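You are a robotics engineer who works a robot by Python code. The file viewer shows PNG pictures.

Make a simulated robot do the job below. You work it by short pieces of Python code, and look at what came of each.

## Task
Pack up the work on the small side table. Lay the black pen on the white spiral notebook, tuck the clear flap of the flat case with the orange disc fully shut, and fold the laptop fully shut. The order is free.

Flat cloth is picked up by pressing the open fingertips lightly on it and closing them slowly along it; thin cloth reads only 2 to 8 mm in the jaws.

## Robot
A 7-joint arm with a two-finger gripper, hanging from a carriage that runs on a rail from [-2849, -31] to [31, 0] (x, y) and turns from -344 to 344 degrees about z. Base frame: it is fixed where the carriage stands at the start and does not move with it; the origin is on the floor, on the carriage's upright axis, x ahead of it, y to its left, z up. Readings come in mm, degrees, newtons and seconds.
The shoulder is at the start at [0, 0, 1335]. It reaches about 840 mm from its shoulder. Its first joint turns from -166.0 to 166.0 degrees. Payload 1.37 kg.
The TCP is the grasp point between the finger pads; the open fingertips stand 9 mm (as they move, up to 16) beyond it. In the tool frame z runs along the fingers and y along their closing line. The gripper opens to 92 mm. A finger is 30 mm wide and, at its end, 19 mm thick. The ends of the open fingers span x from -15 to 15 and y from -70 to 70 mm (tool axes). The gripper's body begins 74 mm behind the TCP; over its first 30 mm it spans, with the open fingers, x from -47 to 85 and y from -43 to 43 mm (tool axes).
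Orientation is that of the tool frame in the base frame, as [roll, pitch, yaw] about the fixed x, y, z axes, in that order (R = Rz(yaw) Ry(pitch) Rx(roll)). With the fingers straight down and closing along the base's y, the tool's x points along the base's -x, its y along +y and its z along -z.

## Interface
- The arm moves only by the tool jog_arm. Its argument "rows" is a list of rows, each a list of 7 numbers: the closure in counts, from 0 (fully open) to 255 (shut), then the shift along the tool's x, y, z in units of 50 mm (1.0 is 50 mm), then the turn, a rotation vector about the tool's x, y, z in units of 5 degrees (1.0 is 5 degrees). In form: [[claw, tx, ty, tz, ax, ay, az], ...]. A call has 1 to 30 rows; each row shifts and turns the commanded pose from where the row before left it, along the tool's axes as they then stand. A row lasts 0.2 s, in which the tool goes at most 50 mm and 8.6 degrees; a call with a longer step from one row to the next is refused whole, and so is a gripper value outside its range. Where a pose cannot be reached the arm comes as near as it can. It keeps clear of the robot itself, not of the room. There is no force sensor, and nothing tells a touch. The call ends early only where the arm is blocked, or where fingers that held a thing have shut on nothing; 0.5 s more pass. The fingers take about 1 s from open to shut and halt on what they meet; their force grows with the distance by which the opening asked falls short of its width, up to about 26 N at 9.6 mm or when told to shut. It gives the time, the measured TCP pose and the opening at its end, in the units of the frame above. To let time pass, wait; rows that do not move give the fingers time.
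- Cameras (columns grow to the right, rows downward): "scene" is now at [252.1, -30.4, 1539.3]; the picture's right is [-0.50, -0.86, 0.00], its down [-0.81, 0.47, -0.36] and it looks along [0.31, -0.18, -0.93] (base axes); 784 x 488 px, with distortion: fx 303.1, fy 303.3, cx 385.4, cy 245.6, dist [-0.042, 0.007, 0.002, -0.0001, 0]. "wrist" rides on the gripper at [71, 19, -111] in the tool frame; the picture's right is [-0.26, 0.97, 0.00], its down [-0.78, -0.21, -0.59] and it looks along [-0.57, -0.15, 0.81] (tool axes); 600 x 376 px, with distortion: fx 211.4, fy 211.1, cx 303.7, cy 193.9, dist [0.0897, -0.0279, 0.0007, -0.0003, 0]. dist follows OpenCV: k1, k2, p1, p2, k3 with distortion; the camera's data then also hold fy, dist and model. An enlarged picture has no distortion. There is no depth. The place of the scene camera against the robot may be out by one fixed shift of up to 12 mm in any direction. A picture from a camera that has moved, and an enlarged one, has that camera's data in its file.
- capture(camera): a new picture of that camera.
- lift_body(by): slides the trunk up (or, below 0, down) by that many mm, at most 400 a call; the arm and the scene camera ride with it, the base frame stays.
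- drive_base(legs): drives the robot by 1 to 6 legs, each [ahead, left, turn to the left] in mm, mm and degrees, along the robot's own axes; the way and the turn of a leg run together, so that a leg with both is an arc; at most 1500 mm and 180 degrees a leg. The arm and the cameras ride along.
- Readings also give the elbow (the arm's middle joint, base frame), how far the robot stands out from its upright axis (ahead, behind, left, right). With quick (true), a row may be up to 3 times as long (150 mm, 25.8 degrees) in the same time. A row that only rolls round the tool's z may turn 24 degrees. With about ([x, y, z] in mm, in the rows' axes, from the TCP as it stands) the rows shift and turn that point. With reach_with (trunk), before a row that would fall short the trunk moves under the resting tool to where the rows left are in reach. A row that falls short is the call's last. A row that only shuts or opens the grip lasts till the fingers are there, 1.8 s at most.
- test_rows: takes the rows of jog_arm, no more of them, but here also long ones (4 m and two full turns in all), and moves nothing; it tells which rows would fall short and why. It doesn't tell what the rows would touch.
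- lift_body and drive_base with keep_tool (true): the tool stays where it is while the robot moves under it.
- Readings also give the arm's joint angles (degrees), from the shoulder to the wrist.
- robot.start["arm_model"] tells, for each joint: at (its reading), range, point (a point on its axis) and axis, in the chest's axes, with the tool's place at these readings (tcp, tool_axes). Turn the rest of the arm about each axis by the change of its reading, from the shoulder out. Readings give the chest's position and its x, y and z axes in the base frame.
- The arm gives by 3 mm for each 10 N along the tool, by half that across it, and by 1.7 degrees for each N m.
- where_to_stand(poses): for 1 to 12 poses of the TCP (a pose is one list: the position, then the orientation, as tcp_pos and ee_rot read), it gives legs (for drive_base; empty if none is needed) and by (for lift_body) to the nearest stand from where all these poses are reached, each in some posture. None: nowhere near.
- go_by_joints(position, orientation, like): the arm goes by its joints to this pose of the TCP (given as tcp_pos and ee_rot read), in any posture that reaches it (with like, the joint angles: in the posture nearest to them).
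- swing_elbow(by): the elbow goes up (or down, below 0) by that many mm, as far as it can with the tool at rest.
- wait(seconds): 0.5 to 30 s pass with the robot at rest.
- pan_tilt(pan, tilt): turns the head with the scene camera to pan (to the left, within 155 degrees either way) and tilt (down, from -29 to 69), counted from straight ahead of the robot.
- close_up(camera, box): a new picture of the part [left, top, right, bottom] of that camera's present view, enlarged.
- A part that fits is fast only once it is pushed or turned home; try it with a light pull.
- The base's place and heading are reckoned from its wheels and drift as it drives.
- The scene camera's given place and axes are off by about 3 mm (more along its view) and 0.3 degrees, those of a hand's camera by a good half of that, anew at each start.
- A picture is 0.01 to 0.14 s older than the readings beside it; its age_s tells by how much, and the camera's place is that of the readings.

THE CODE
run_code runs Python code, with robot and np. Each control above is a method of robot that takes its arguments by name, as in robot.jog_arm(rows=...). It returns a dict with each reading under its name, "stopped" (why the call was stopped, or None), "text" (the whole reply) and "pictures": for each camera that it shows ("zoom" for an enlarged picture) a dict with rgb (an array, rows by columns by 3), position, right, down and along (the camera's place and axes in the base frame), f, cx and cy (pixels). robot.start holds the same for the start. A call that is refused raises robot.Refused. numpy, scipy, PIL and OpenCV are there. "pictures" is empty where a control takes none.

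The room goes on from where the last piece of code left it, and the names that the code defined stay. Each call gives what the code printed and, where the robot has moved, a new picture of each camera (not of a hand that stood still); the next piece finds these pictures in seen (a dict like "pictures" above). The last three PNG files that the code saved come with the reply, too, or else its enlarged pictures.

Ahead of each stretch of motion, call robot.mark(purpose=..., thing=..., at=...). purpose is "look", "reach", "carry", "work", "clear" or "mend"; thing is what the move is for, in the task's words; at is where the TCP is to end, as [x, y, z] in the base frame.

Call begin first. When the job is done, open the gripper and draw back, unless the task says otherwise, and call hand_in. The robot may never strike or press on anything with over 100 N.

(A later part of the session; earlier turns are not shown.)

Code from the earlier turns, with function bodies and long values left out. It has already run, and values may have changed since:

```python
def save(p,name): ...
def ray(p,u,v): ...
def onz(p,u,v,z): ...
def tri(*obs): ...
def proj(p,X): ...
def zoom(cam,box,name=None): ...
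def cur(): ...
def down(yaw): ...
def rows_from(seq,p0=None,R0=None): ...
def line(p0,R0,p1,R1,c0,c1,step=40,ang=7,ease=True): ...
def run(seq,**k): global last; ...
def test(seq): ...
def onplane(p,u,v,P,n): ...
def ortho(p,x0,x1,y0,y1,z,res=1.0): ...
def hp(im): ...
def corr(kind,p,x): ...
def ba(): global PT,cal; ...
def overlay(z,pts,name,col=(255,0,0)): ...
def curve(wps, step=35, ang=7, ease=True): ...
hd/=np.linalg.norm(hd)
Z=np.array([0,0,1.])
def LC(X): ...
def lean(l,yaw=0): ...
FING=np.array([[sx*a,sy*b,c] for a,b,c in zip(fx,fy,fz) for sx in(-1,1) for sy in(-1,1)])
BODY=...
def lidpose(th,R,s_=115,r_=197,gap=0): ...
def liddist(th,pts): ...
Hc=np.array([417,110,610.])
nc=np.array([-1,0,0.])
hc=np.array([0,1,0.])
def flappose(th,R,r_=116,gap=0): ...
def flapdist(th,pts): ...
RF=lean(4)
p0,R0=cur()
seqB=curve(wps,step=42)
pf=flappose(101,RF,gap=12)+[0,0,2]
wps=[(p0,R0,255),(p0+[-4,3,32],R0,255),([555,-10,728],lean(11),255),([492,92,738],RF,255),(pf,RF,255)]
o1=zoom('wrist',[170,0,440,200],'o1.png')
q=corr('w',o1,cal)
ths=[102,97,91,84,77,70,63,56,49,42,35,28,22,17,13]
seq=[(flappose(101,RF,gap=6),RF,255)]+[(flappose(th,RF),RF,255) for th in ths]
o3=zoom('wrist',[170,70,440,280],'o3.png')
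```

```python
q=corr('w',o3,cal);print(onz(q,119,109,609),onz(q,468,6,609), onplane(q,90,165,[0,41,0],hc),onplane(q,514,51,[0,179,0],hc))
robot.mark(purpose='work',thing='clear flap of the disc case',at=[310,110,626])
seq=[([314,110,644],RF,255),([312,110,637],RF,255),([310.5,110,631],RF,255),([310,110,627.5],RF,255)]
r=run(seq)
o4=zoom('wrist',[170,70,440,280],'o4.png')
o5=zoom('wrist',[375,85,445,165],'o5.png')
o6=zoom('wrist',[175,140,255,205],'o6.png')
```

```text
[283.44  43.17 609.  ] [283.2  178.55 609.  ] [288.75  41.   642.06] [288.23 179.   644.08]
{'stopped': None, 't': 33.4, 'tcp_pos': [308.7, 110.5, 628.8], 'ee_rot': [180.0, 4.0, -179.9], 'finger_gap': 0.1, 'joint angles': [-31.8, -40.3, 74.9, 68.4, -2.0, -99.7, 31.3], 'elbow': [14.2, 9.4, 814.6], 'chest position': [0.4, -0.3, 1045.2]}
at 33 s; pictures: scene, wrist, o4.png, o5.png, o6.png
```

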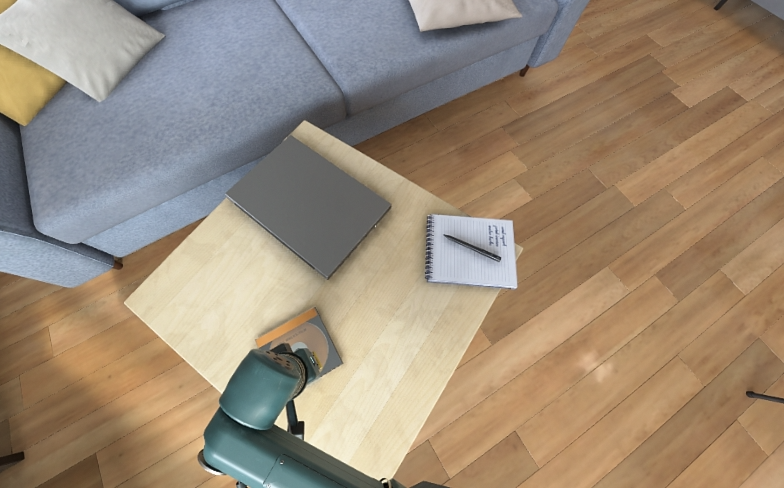

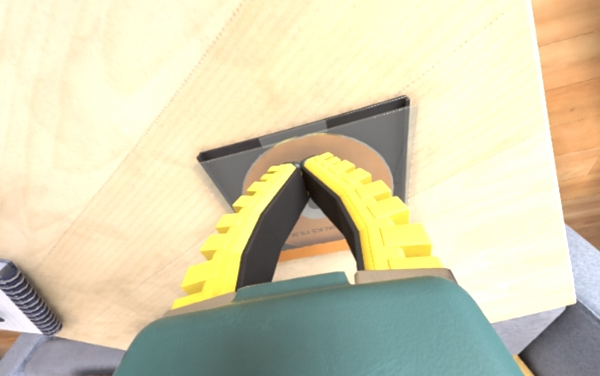

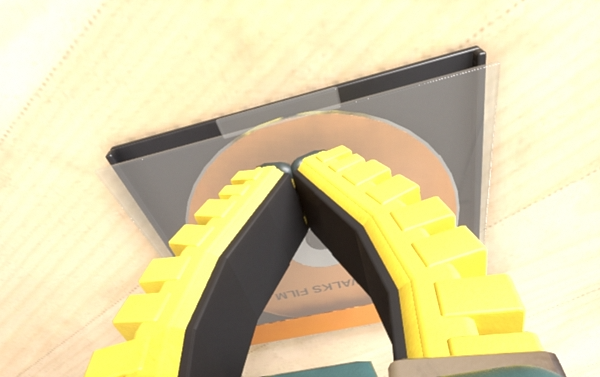

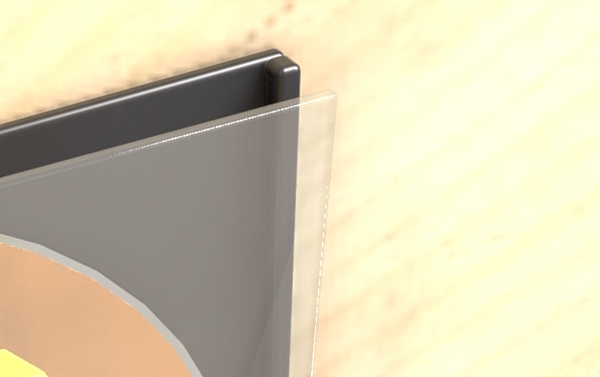

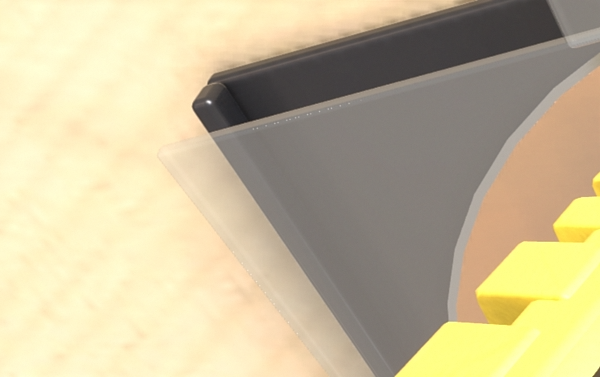

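```python
def wz(pa,uva,pb_,uvb,zs=(606,609,612,615,618)):
    for z in zs:
        a=onz(corr('w',pa,cal),*uva,z);b=onz(corr('w',pb_,cal),*uvb,z);print(z,a,b,round(np.linalg.norm(a-b),1))
wz(o5,(299,66),o6,(193,103));wz(o5,(337,92),o6,(158,153))
p0,R0=cur()
robot.mark(purpose='work',thing='clear flap of the disc case',at=(p0+[0,0,-5]).tolist())
r=run([(p0+[0,0,-2.5],R0,255),(p0+[0,0,-5],R0,255)])
o7=zoom('wrist',[170,70,440,280],'o4.png')
o8=zoom('wrist',[375,85,445,165],'o5.png')
o9=zoom('wrist',[175,140,255,205],'o6.png')
```

```text
606 [283.38 178.69 606.  ] [283.22  41.55 606.  ] 137.1
609 [282.14 177.5  609.  ] [281.99  43.55 609.  ] 133.9
612 [280.91 176.3  612.  ] [280.76  45.55 612.  ] 130.7
615 [279.67 175.11 615.  ] [279.52  47.56 615.  ] 127.5
618 [278.43 173.91 618.  ] [278.29  49.56 618.  ] 124.4
606 [287.89 183.39 606.  ] [288.1   33.66 606.  ] 149.7
609 [286.55 182.09 609.  ] [286.75  35.84 609.  ] 146.2
612 [285.21 180.78 612.  ] [285.41  38.03 612.  ] 142.8
615 [283.86 179.48 615.  ] [284.06  40.22 615.  ] 139.3
618 [282.52 178.17 618.  ] [282.71  42.4  618.  ] 135.8
{'stopped': None, 't': 34.2, 'tcp_pos': [310.0, 110.4, 624.2], 'ee_rot': [180.0, 3.9, -179.9], 'finger_gap': 0.1, 'joint angles': [-31.6, -39.9, 74.3, 67.9, -2.0, -98.8, 31.1], 'elbow': [14.7, 9.1, 816.2], 'chest position': [0.6, -0.2, 1045.3]}
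at 34 s; pictures: scene, wrist, o4.png, o5.png, o6.png
```

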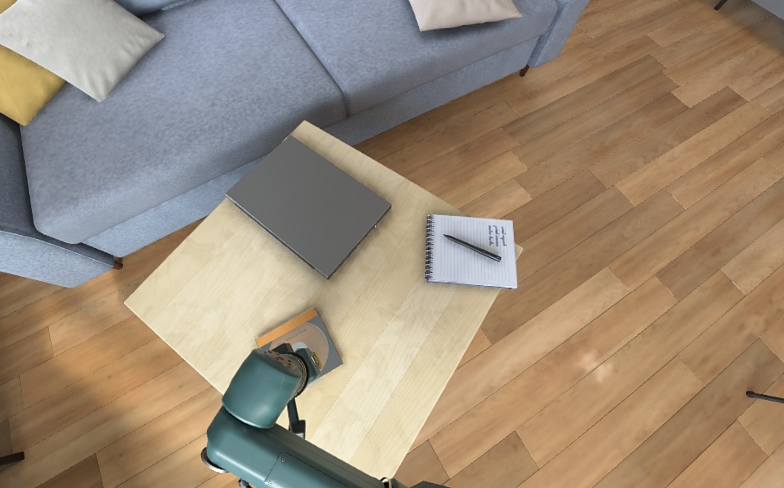

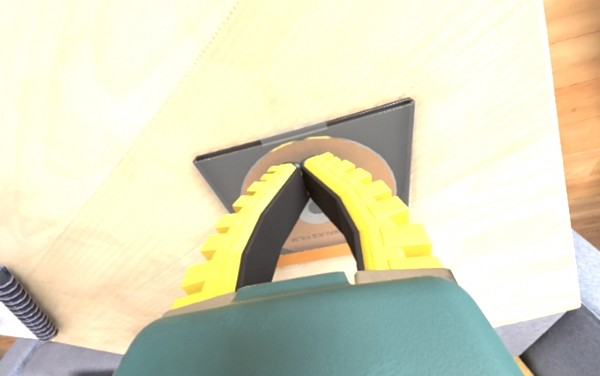

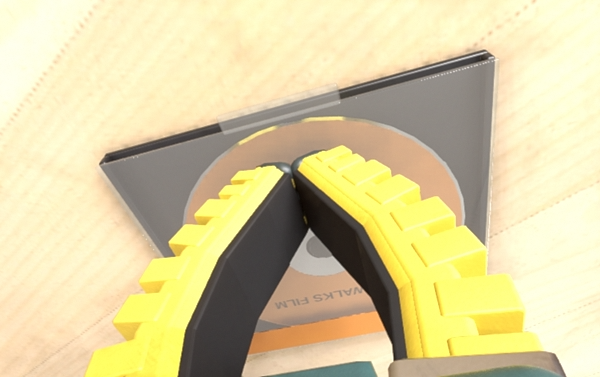

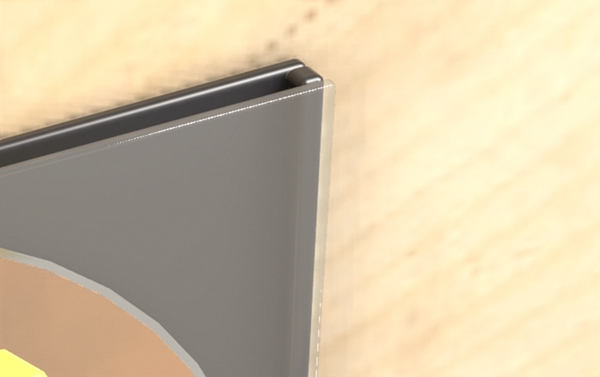

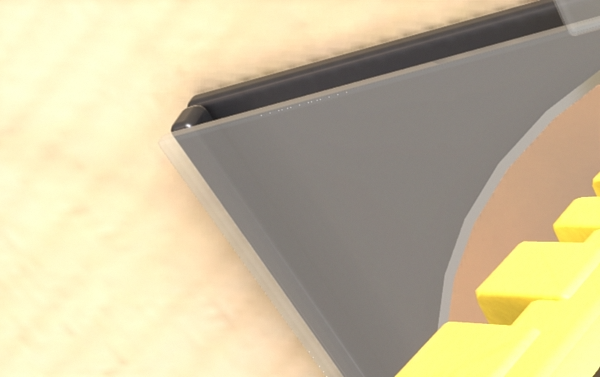

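```python
p0,R0=cur()
robot.mark(purpose='work',thing='clear flap of the disc case',at=(p0+[0,0,-4.5]).tolist())
r=run([(p0+[0,0,-2.5],R0,255),(p0+[0,0,-4.5],R0,255)])
o10=zoom('wrist',[170,70,440,280],'o4.png')
o11=zoom('wrist',[375,85,445,165],'o5.png')
o12=zoom('wrist',[175,140,255,205],'o6.png')
```

```text
{'stopped': None, 't': 34.9, 'tcp_pos': [310.8, 111.1, 624.5], 'ee_rot': [180.0, 3.9, -179.9], 'finger_gap': 0.1, 'joint angles': [-31.6, -39.8, 74.2, 67.8, -2.0, -98.7, 31.1], 'elbow': [14.7, 9.1, 816.2], 'chest position': [0.2, -0.4, 1045.4]}
at 35 s; pictures: scene, wrist, o4.png, o5.png, o6.png
```

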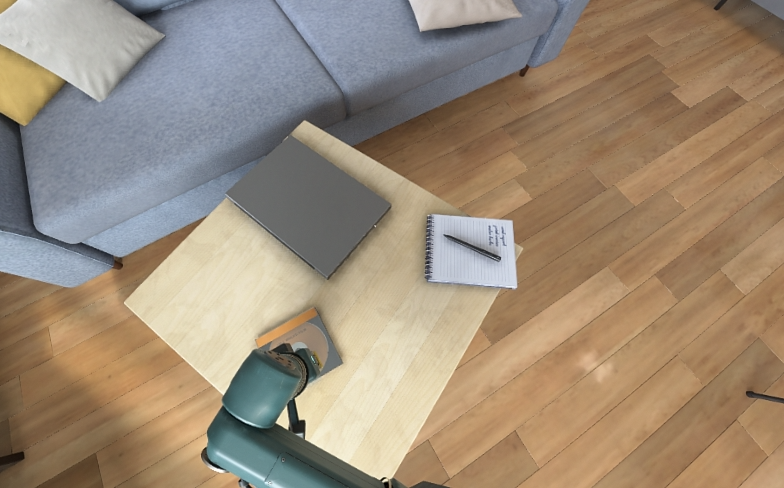

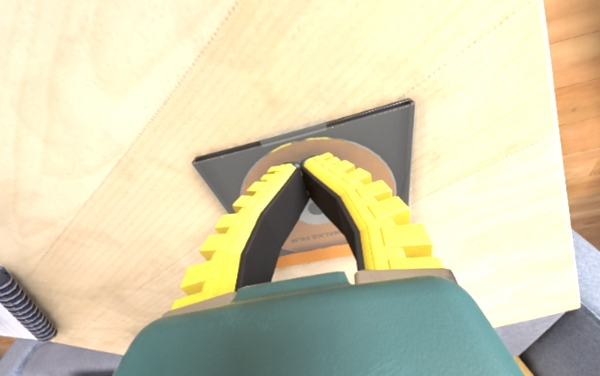

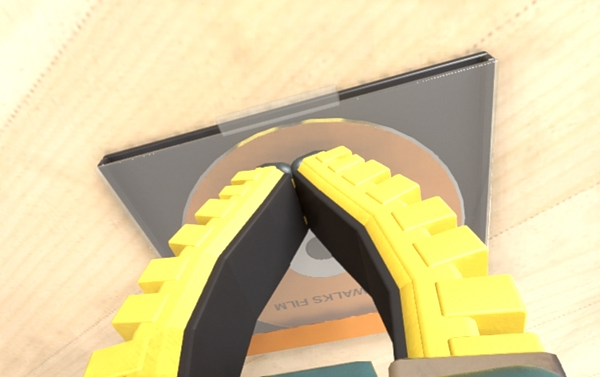

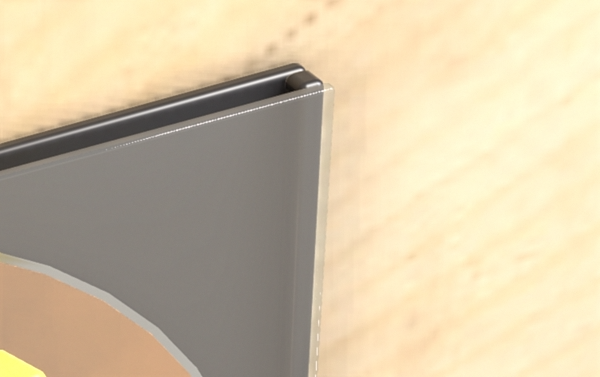

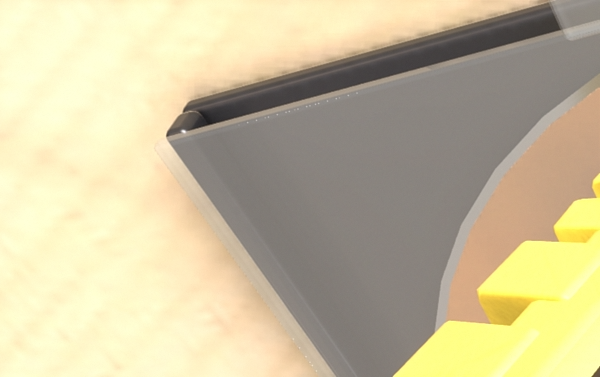

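```python
wz(o11,(324,83),o12,(167,131),zs=(605,606,607,608));wz(o11,(333,89),o12,(156,146),zs=(607,608,609,610,611))
wz(o11,(303,65),o12,(185,104),zs=(601,602,603,604))
wz(o1,(409,50),o1,(131,146),zs=(605,607,609))
q1=zoom('wrist',[398,90,422,115],'q1.png')
q2=zoom('wrist',[250,110,340,155],'q2.png')
q3=zoom('scene',[300,300,355,375],'q3.png')
```

```text
605 [285.   180.25 605.  ] [284.46  39.54 605.  ] 140.7
606 [284.56 179.83 606.  ] [284.02  40.25 606.  ] 139.6
607 [284.12 179.41 607.  ] [283.59  40.96 607.  ] 138.5
608 [283.69 178.98 608.  ] [283.16  41.66 608.  ] 137.3
607 [285.13 180.47 607.  ] [284.99  38.61 607.  ] 141.9
608 [284.69 180.04 608.  ] [284.54  39.34 608.  ] 140.7
609 [284.24 179.61 609.  ] [284.1   40.06 609.  ] 139.5
610 [283.8  179.18 610.  ] [283.65  40.79 610.  ] 138.4
611 [283.35 178.75 611.  ] [283.21  41.52 611.  ] 137.2
601 [283.82 179.33 601.  ] [283.56  40.83 601.  ] 138.5
602 [283.41 178.93 602.  ] [283.15  41.51 602.  ] 137.4
603 [283.   178.53 603.  ] [282.73  42.18 603.  ] 136.3
604 [282.58 178.13 604.  ] [282.32  42.86 604.  ] 135.3
605 [418.03 178.99 605.  ] [418.56  40.28 605.  ] 138.7
607 [417.79 178.56 607.  ] [418.31  41.05 607.  ] 137.5
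609 [417.55 178.14 609.  ] [418.06  41.82 609.  ] 136.3
at 35 s; pictures: q1.png, q2.png, q3.png
```

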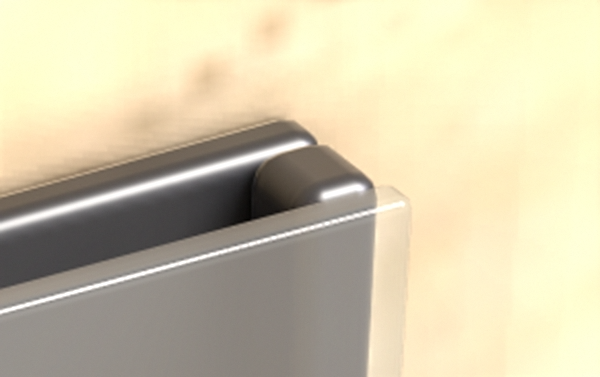

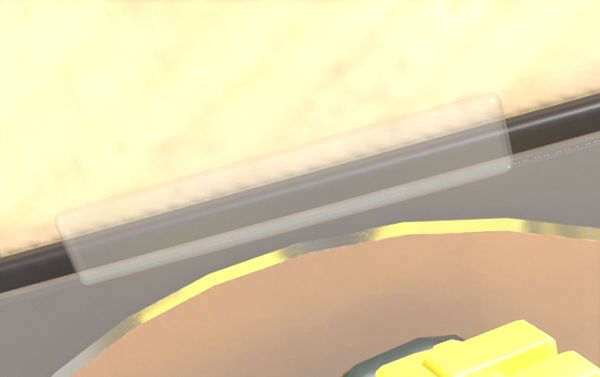

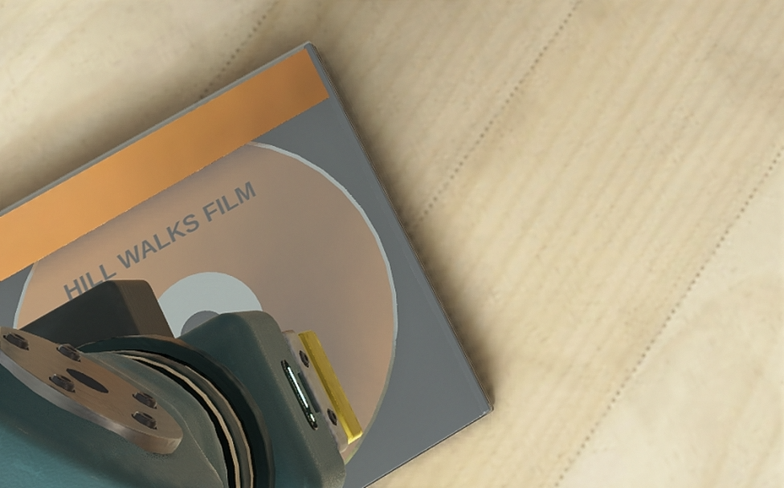

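```python
q4=zoom('wrist',[398,175,422,205],'q4.png')
q5=zoom('wrist',[215,185,245,212],'q5.png')
q6=zoom('wrist',[185,152,215,179],'q6.png')
```

```text
at 35 s; pictures: q4.png, q5.png, q6.png
```

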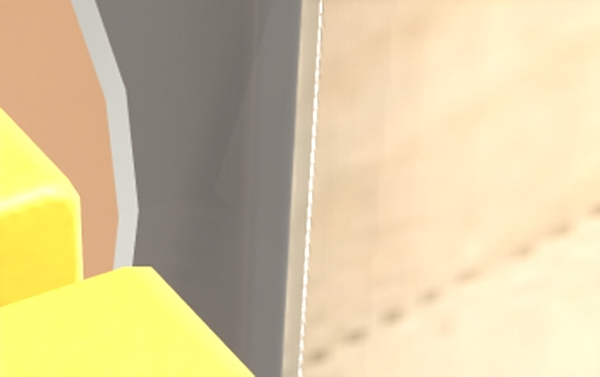

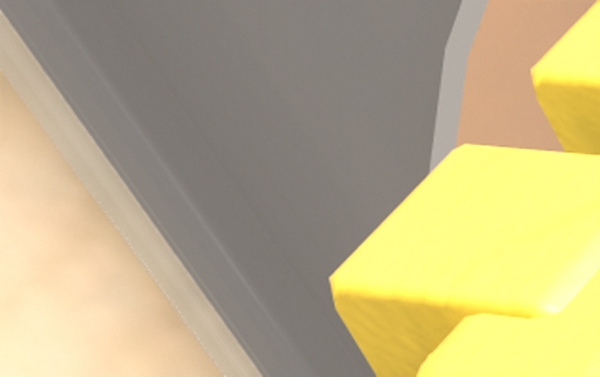

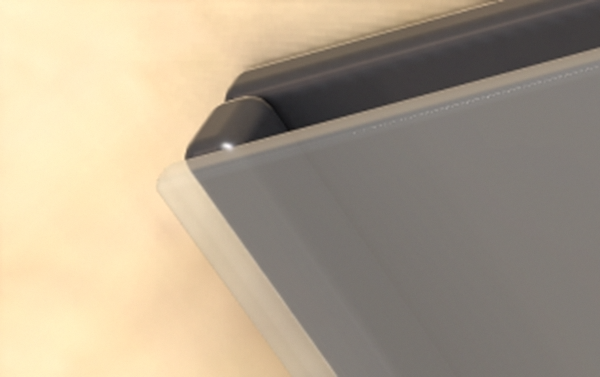

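```python
for im,w,f,y in [(q6,(337,376),(295,376),41),(q5,(0,8),(0,68),41),(q5,(263,376),(226,376),41),(q1,(368,370),(403,370),179),(q4,(302,3),(324,3),179),(q4,(282,374),(302,374),179)]:
    a=onplane(corr('w',im,cal),*w,[0,y,0],hc);b=onplane(corr('w',im,cal),*f,[0,y,0],hc);print(a,b,round(b[2]-a[2],2))
```

```text
[296.77  41.   607.99] [294.73  41.   610.69] 2.69
[302.68  41.   607.9 ] [304.37  41.   610.78] 2.87
[330.23  41.   607.84] [327.41  41.   610.57] 2.73
[290.63 179.   607.98] [289.52 179.   610.93] 2.95
[333.72 179.   608.05] [331.71 179.   610.8 ] 2.76
[362.94 179.   608.09] [360.23 179.   610.89] 2.81
at 35 s; pictures: none, as the robot has not moved
```

```python
p0,R0=cur()
pe=np.array([300,111,775.])
robot.mark(purpose='clear',thing='clear flap of the disc case',at=pe.tolist())
seq=curve([(p0,R0,255),(p0+[0,0,28],R0,255),(p0+[-5,0,90],R0,40),(pe,R0,0)],step=32)
r=run(seq)
u1=zoom('wrist',[210,0,390,150],'u1.png')
u2=zoom('scene',[210,110,540,410],'u2.png')
u3=zoom('scene',[410,200,530,300],'u3.png')
```

```text
{'stopped': None, 't': 36.6, 'tcp_pos': [300.7, 111.0, 751.2], 'ee_rot': [179.5, 4.2, -179.8], 'finger_gap': 89.7, 'joint angles': [-32.6, -45.1, 93.1, 71.9, -2.2, -116.1, 31.4], 'elbow': [21.5, 15.7, 858.6], 'chest position': [0.3, -0.3, 1045.2]}
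at 37 s; pictures: scene, wrist, u1.png, u2.png, u3.png
```

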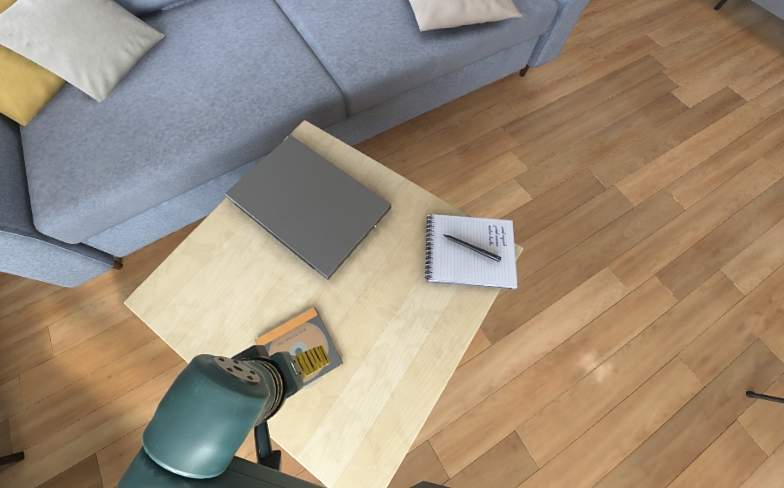

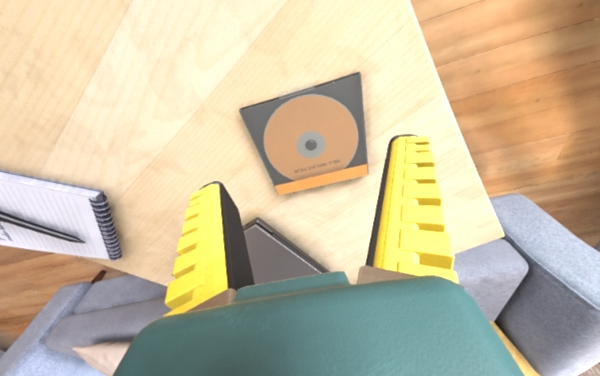

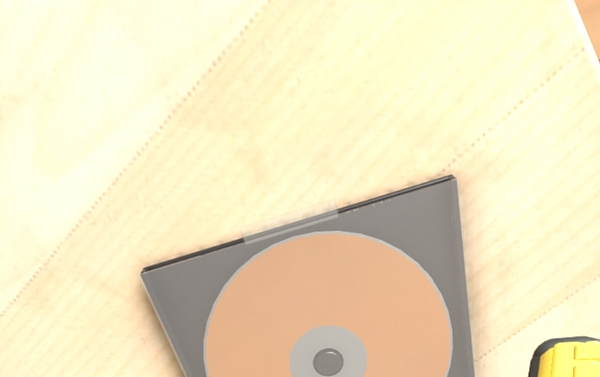

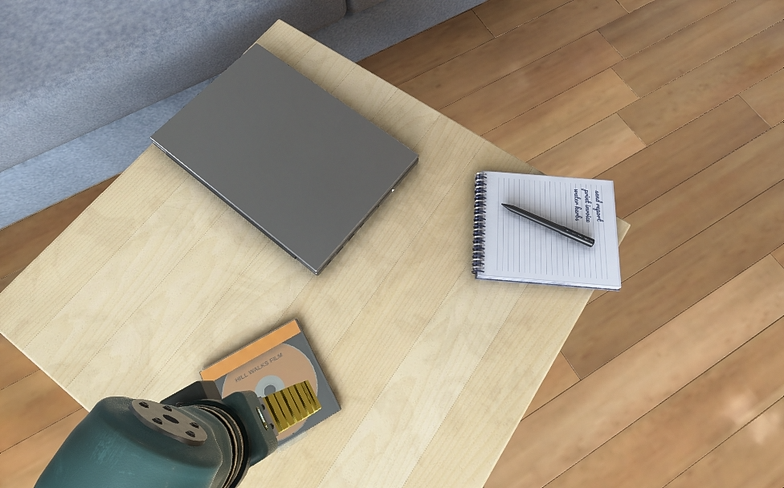

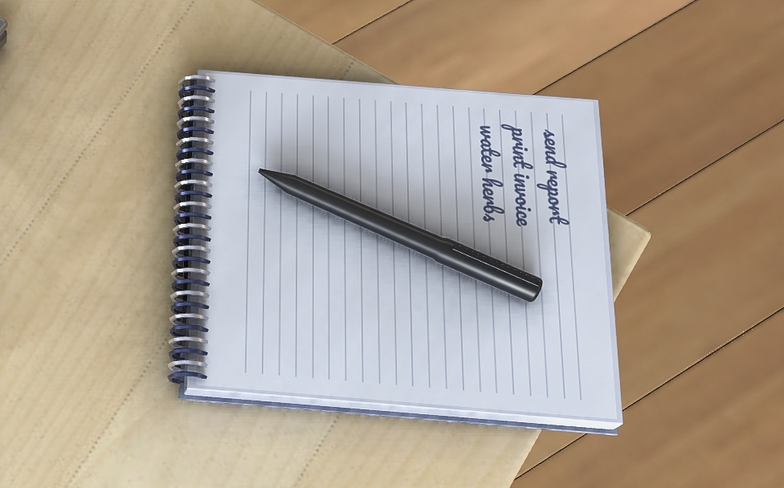

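```python
v1=zoom('wrist',[230,98,265,128],'v1.png')
v2=zoom('wrist',[258,172,293,202],'v2.png')
v3=zoom('scene',[315,195,400,285],'v3.png')
```

```text
at 37 s; pictures: v1.png, v2.png, v3.png
```

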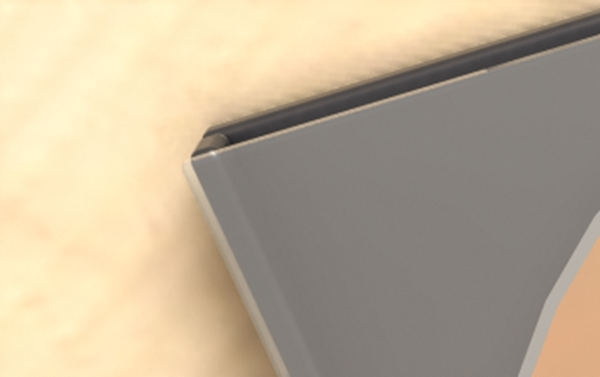

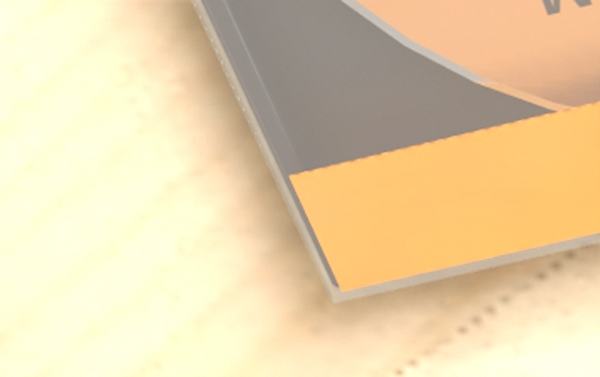

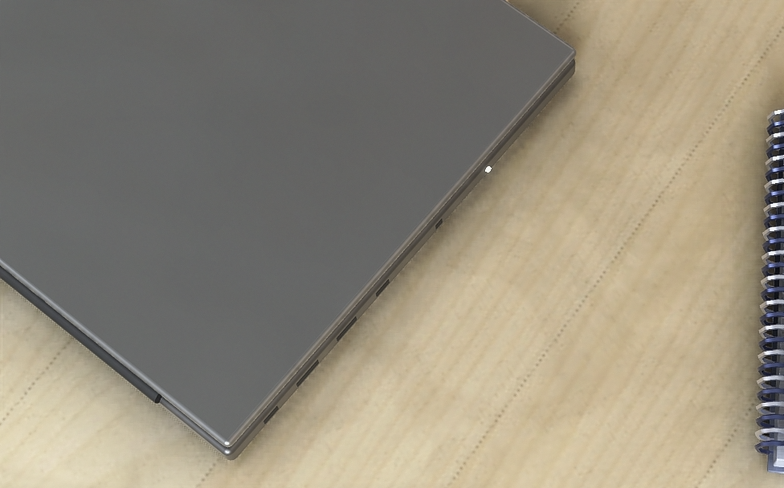

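```python
for im,w,f,y in [(v1,(289,376),(277,376),41),(v2,(202,0),(192,0),41)]:
    a=onplane(corr('w',im,cal),*w,[0,y,0],hc);b=onplane(corr('w',im,cal),*f,[0,y,0],hc);print(a,b,round(b[2]-a[2],2))
for uv in [(574,50),(227,444)]: print(LC(onplane(corr('s',v3,cal),*uv,PT['lapnear'],hd)))
```

```text
[304.18  41.   611.62] [302.84  41.   614.66] 3.04
[368.74  41.   611.53] [366.62  41.   614.53] 3.0
[  0.    -0.83 624.05]
[  -0.   -223.5   623.06]
at 37 s; pictures: none, as the robot has not moved
```

Request:
hand_in()

```text
Handed in.
```

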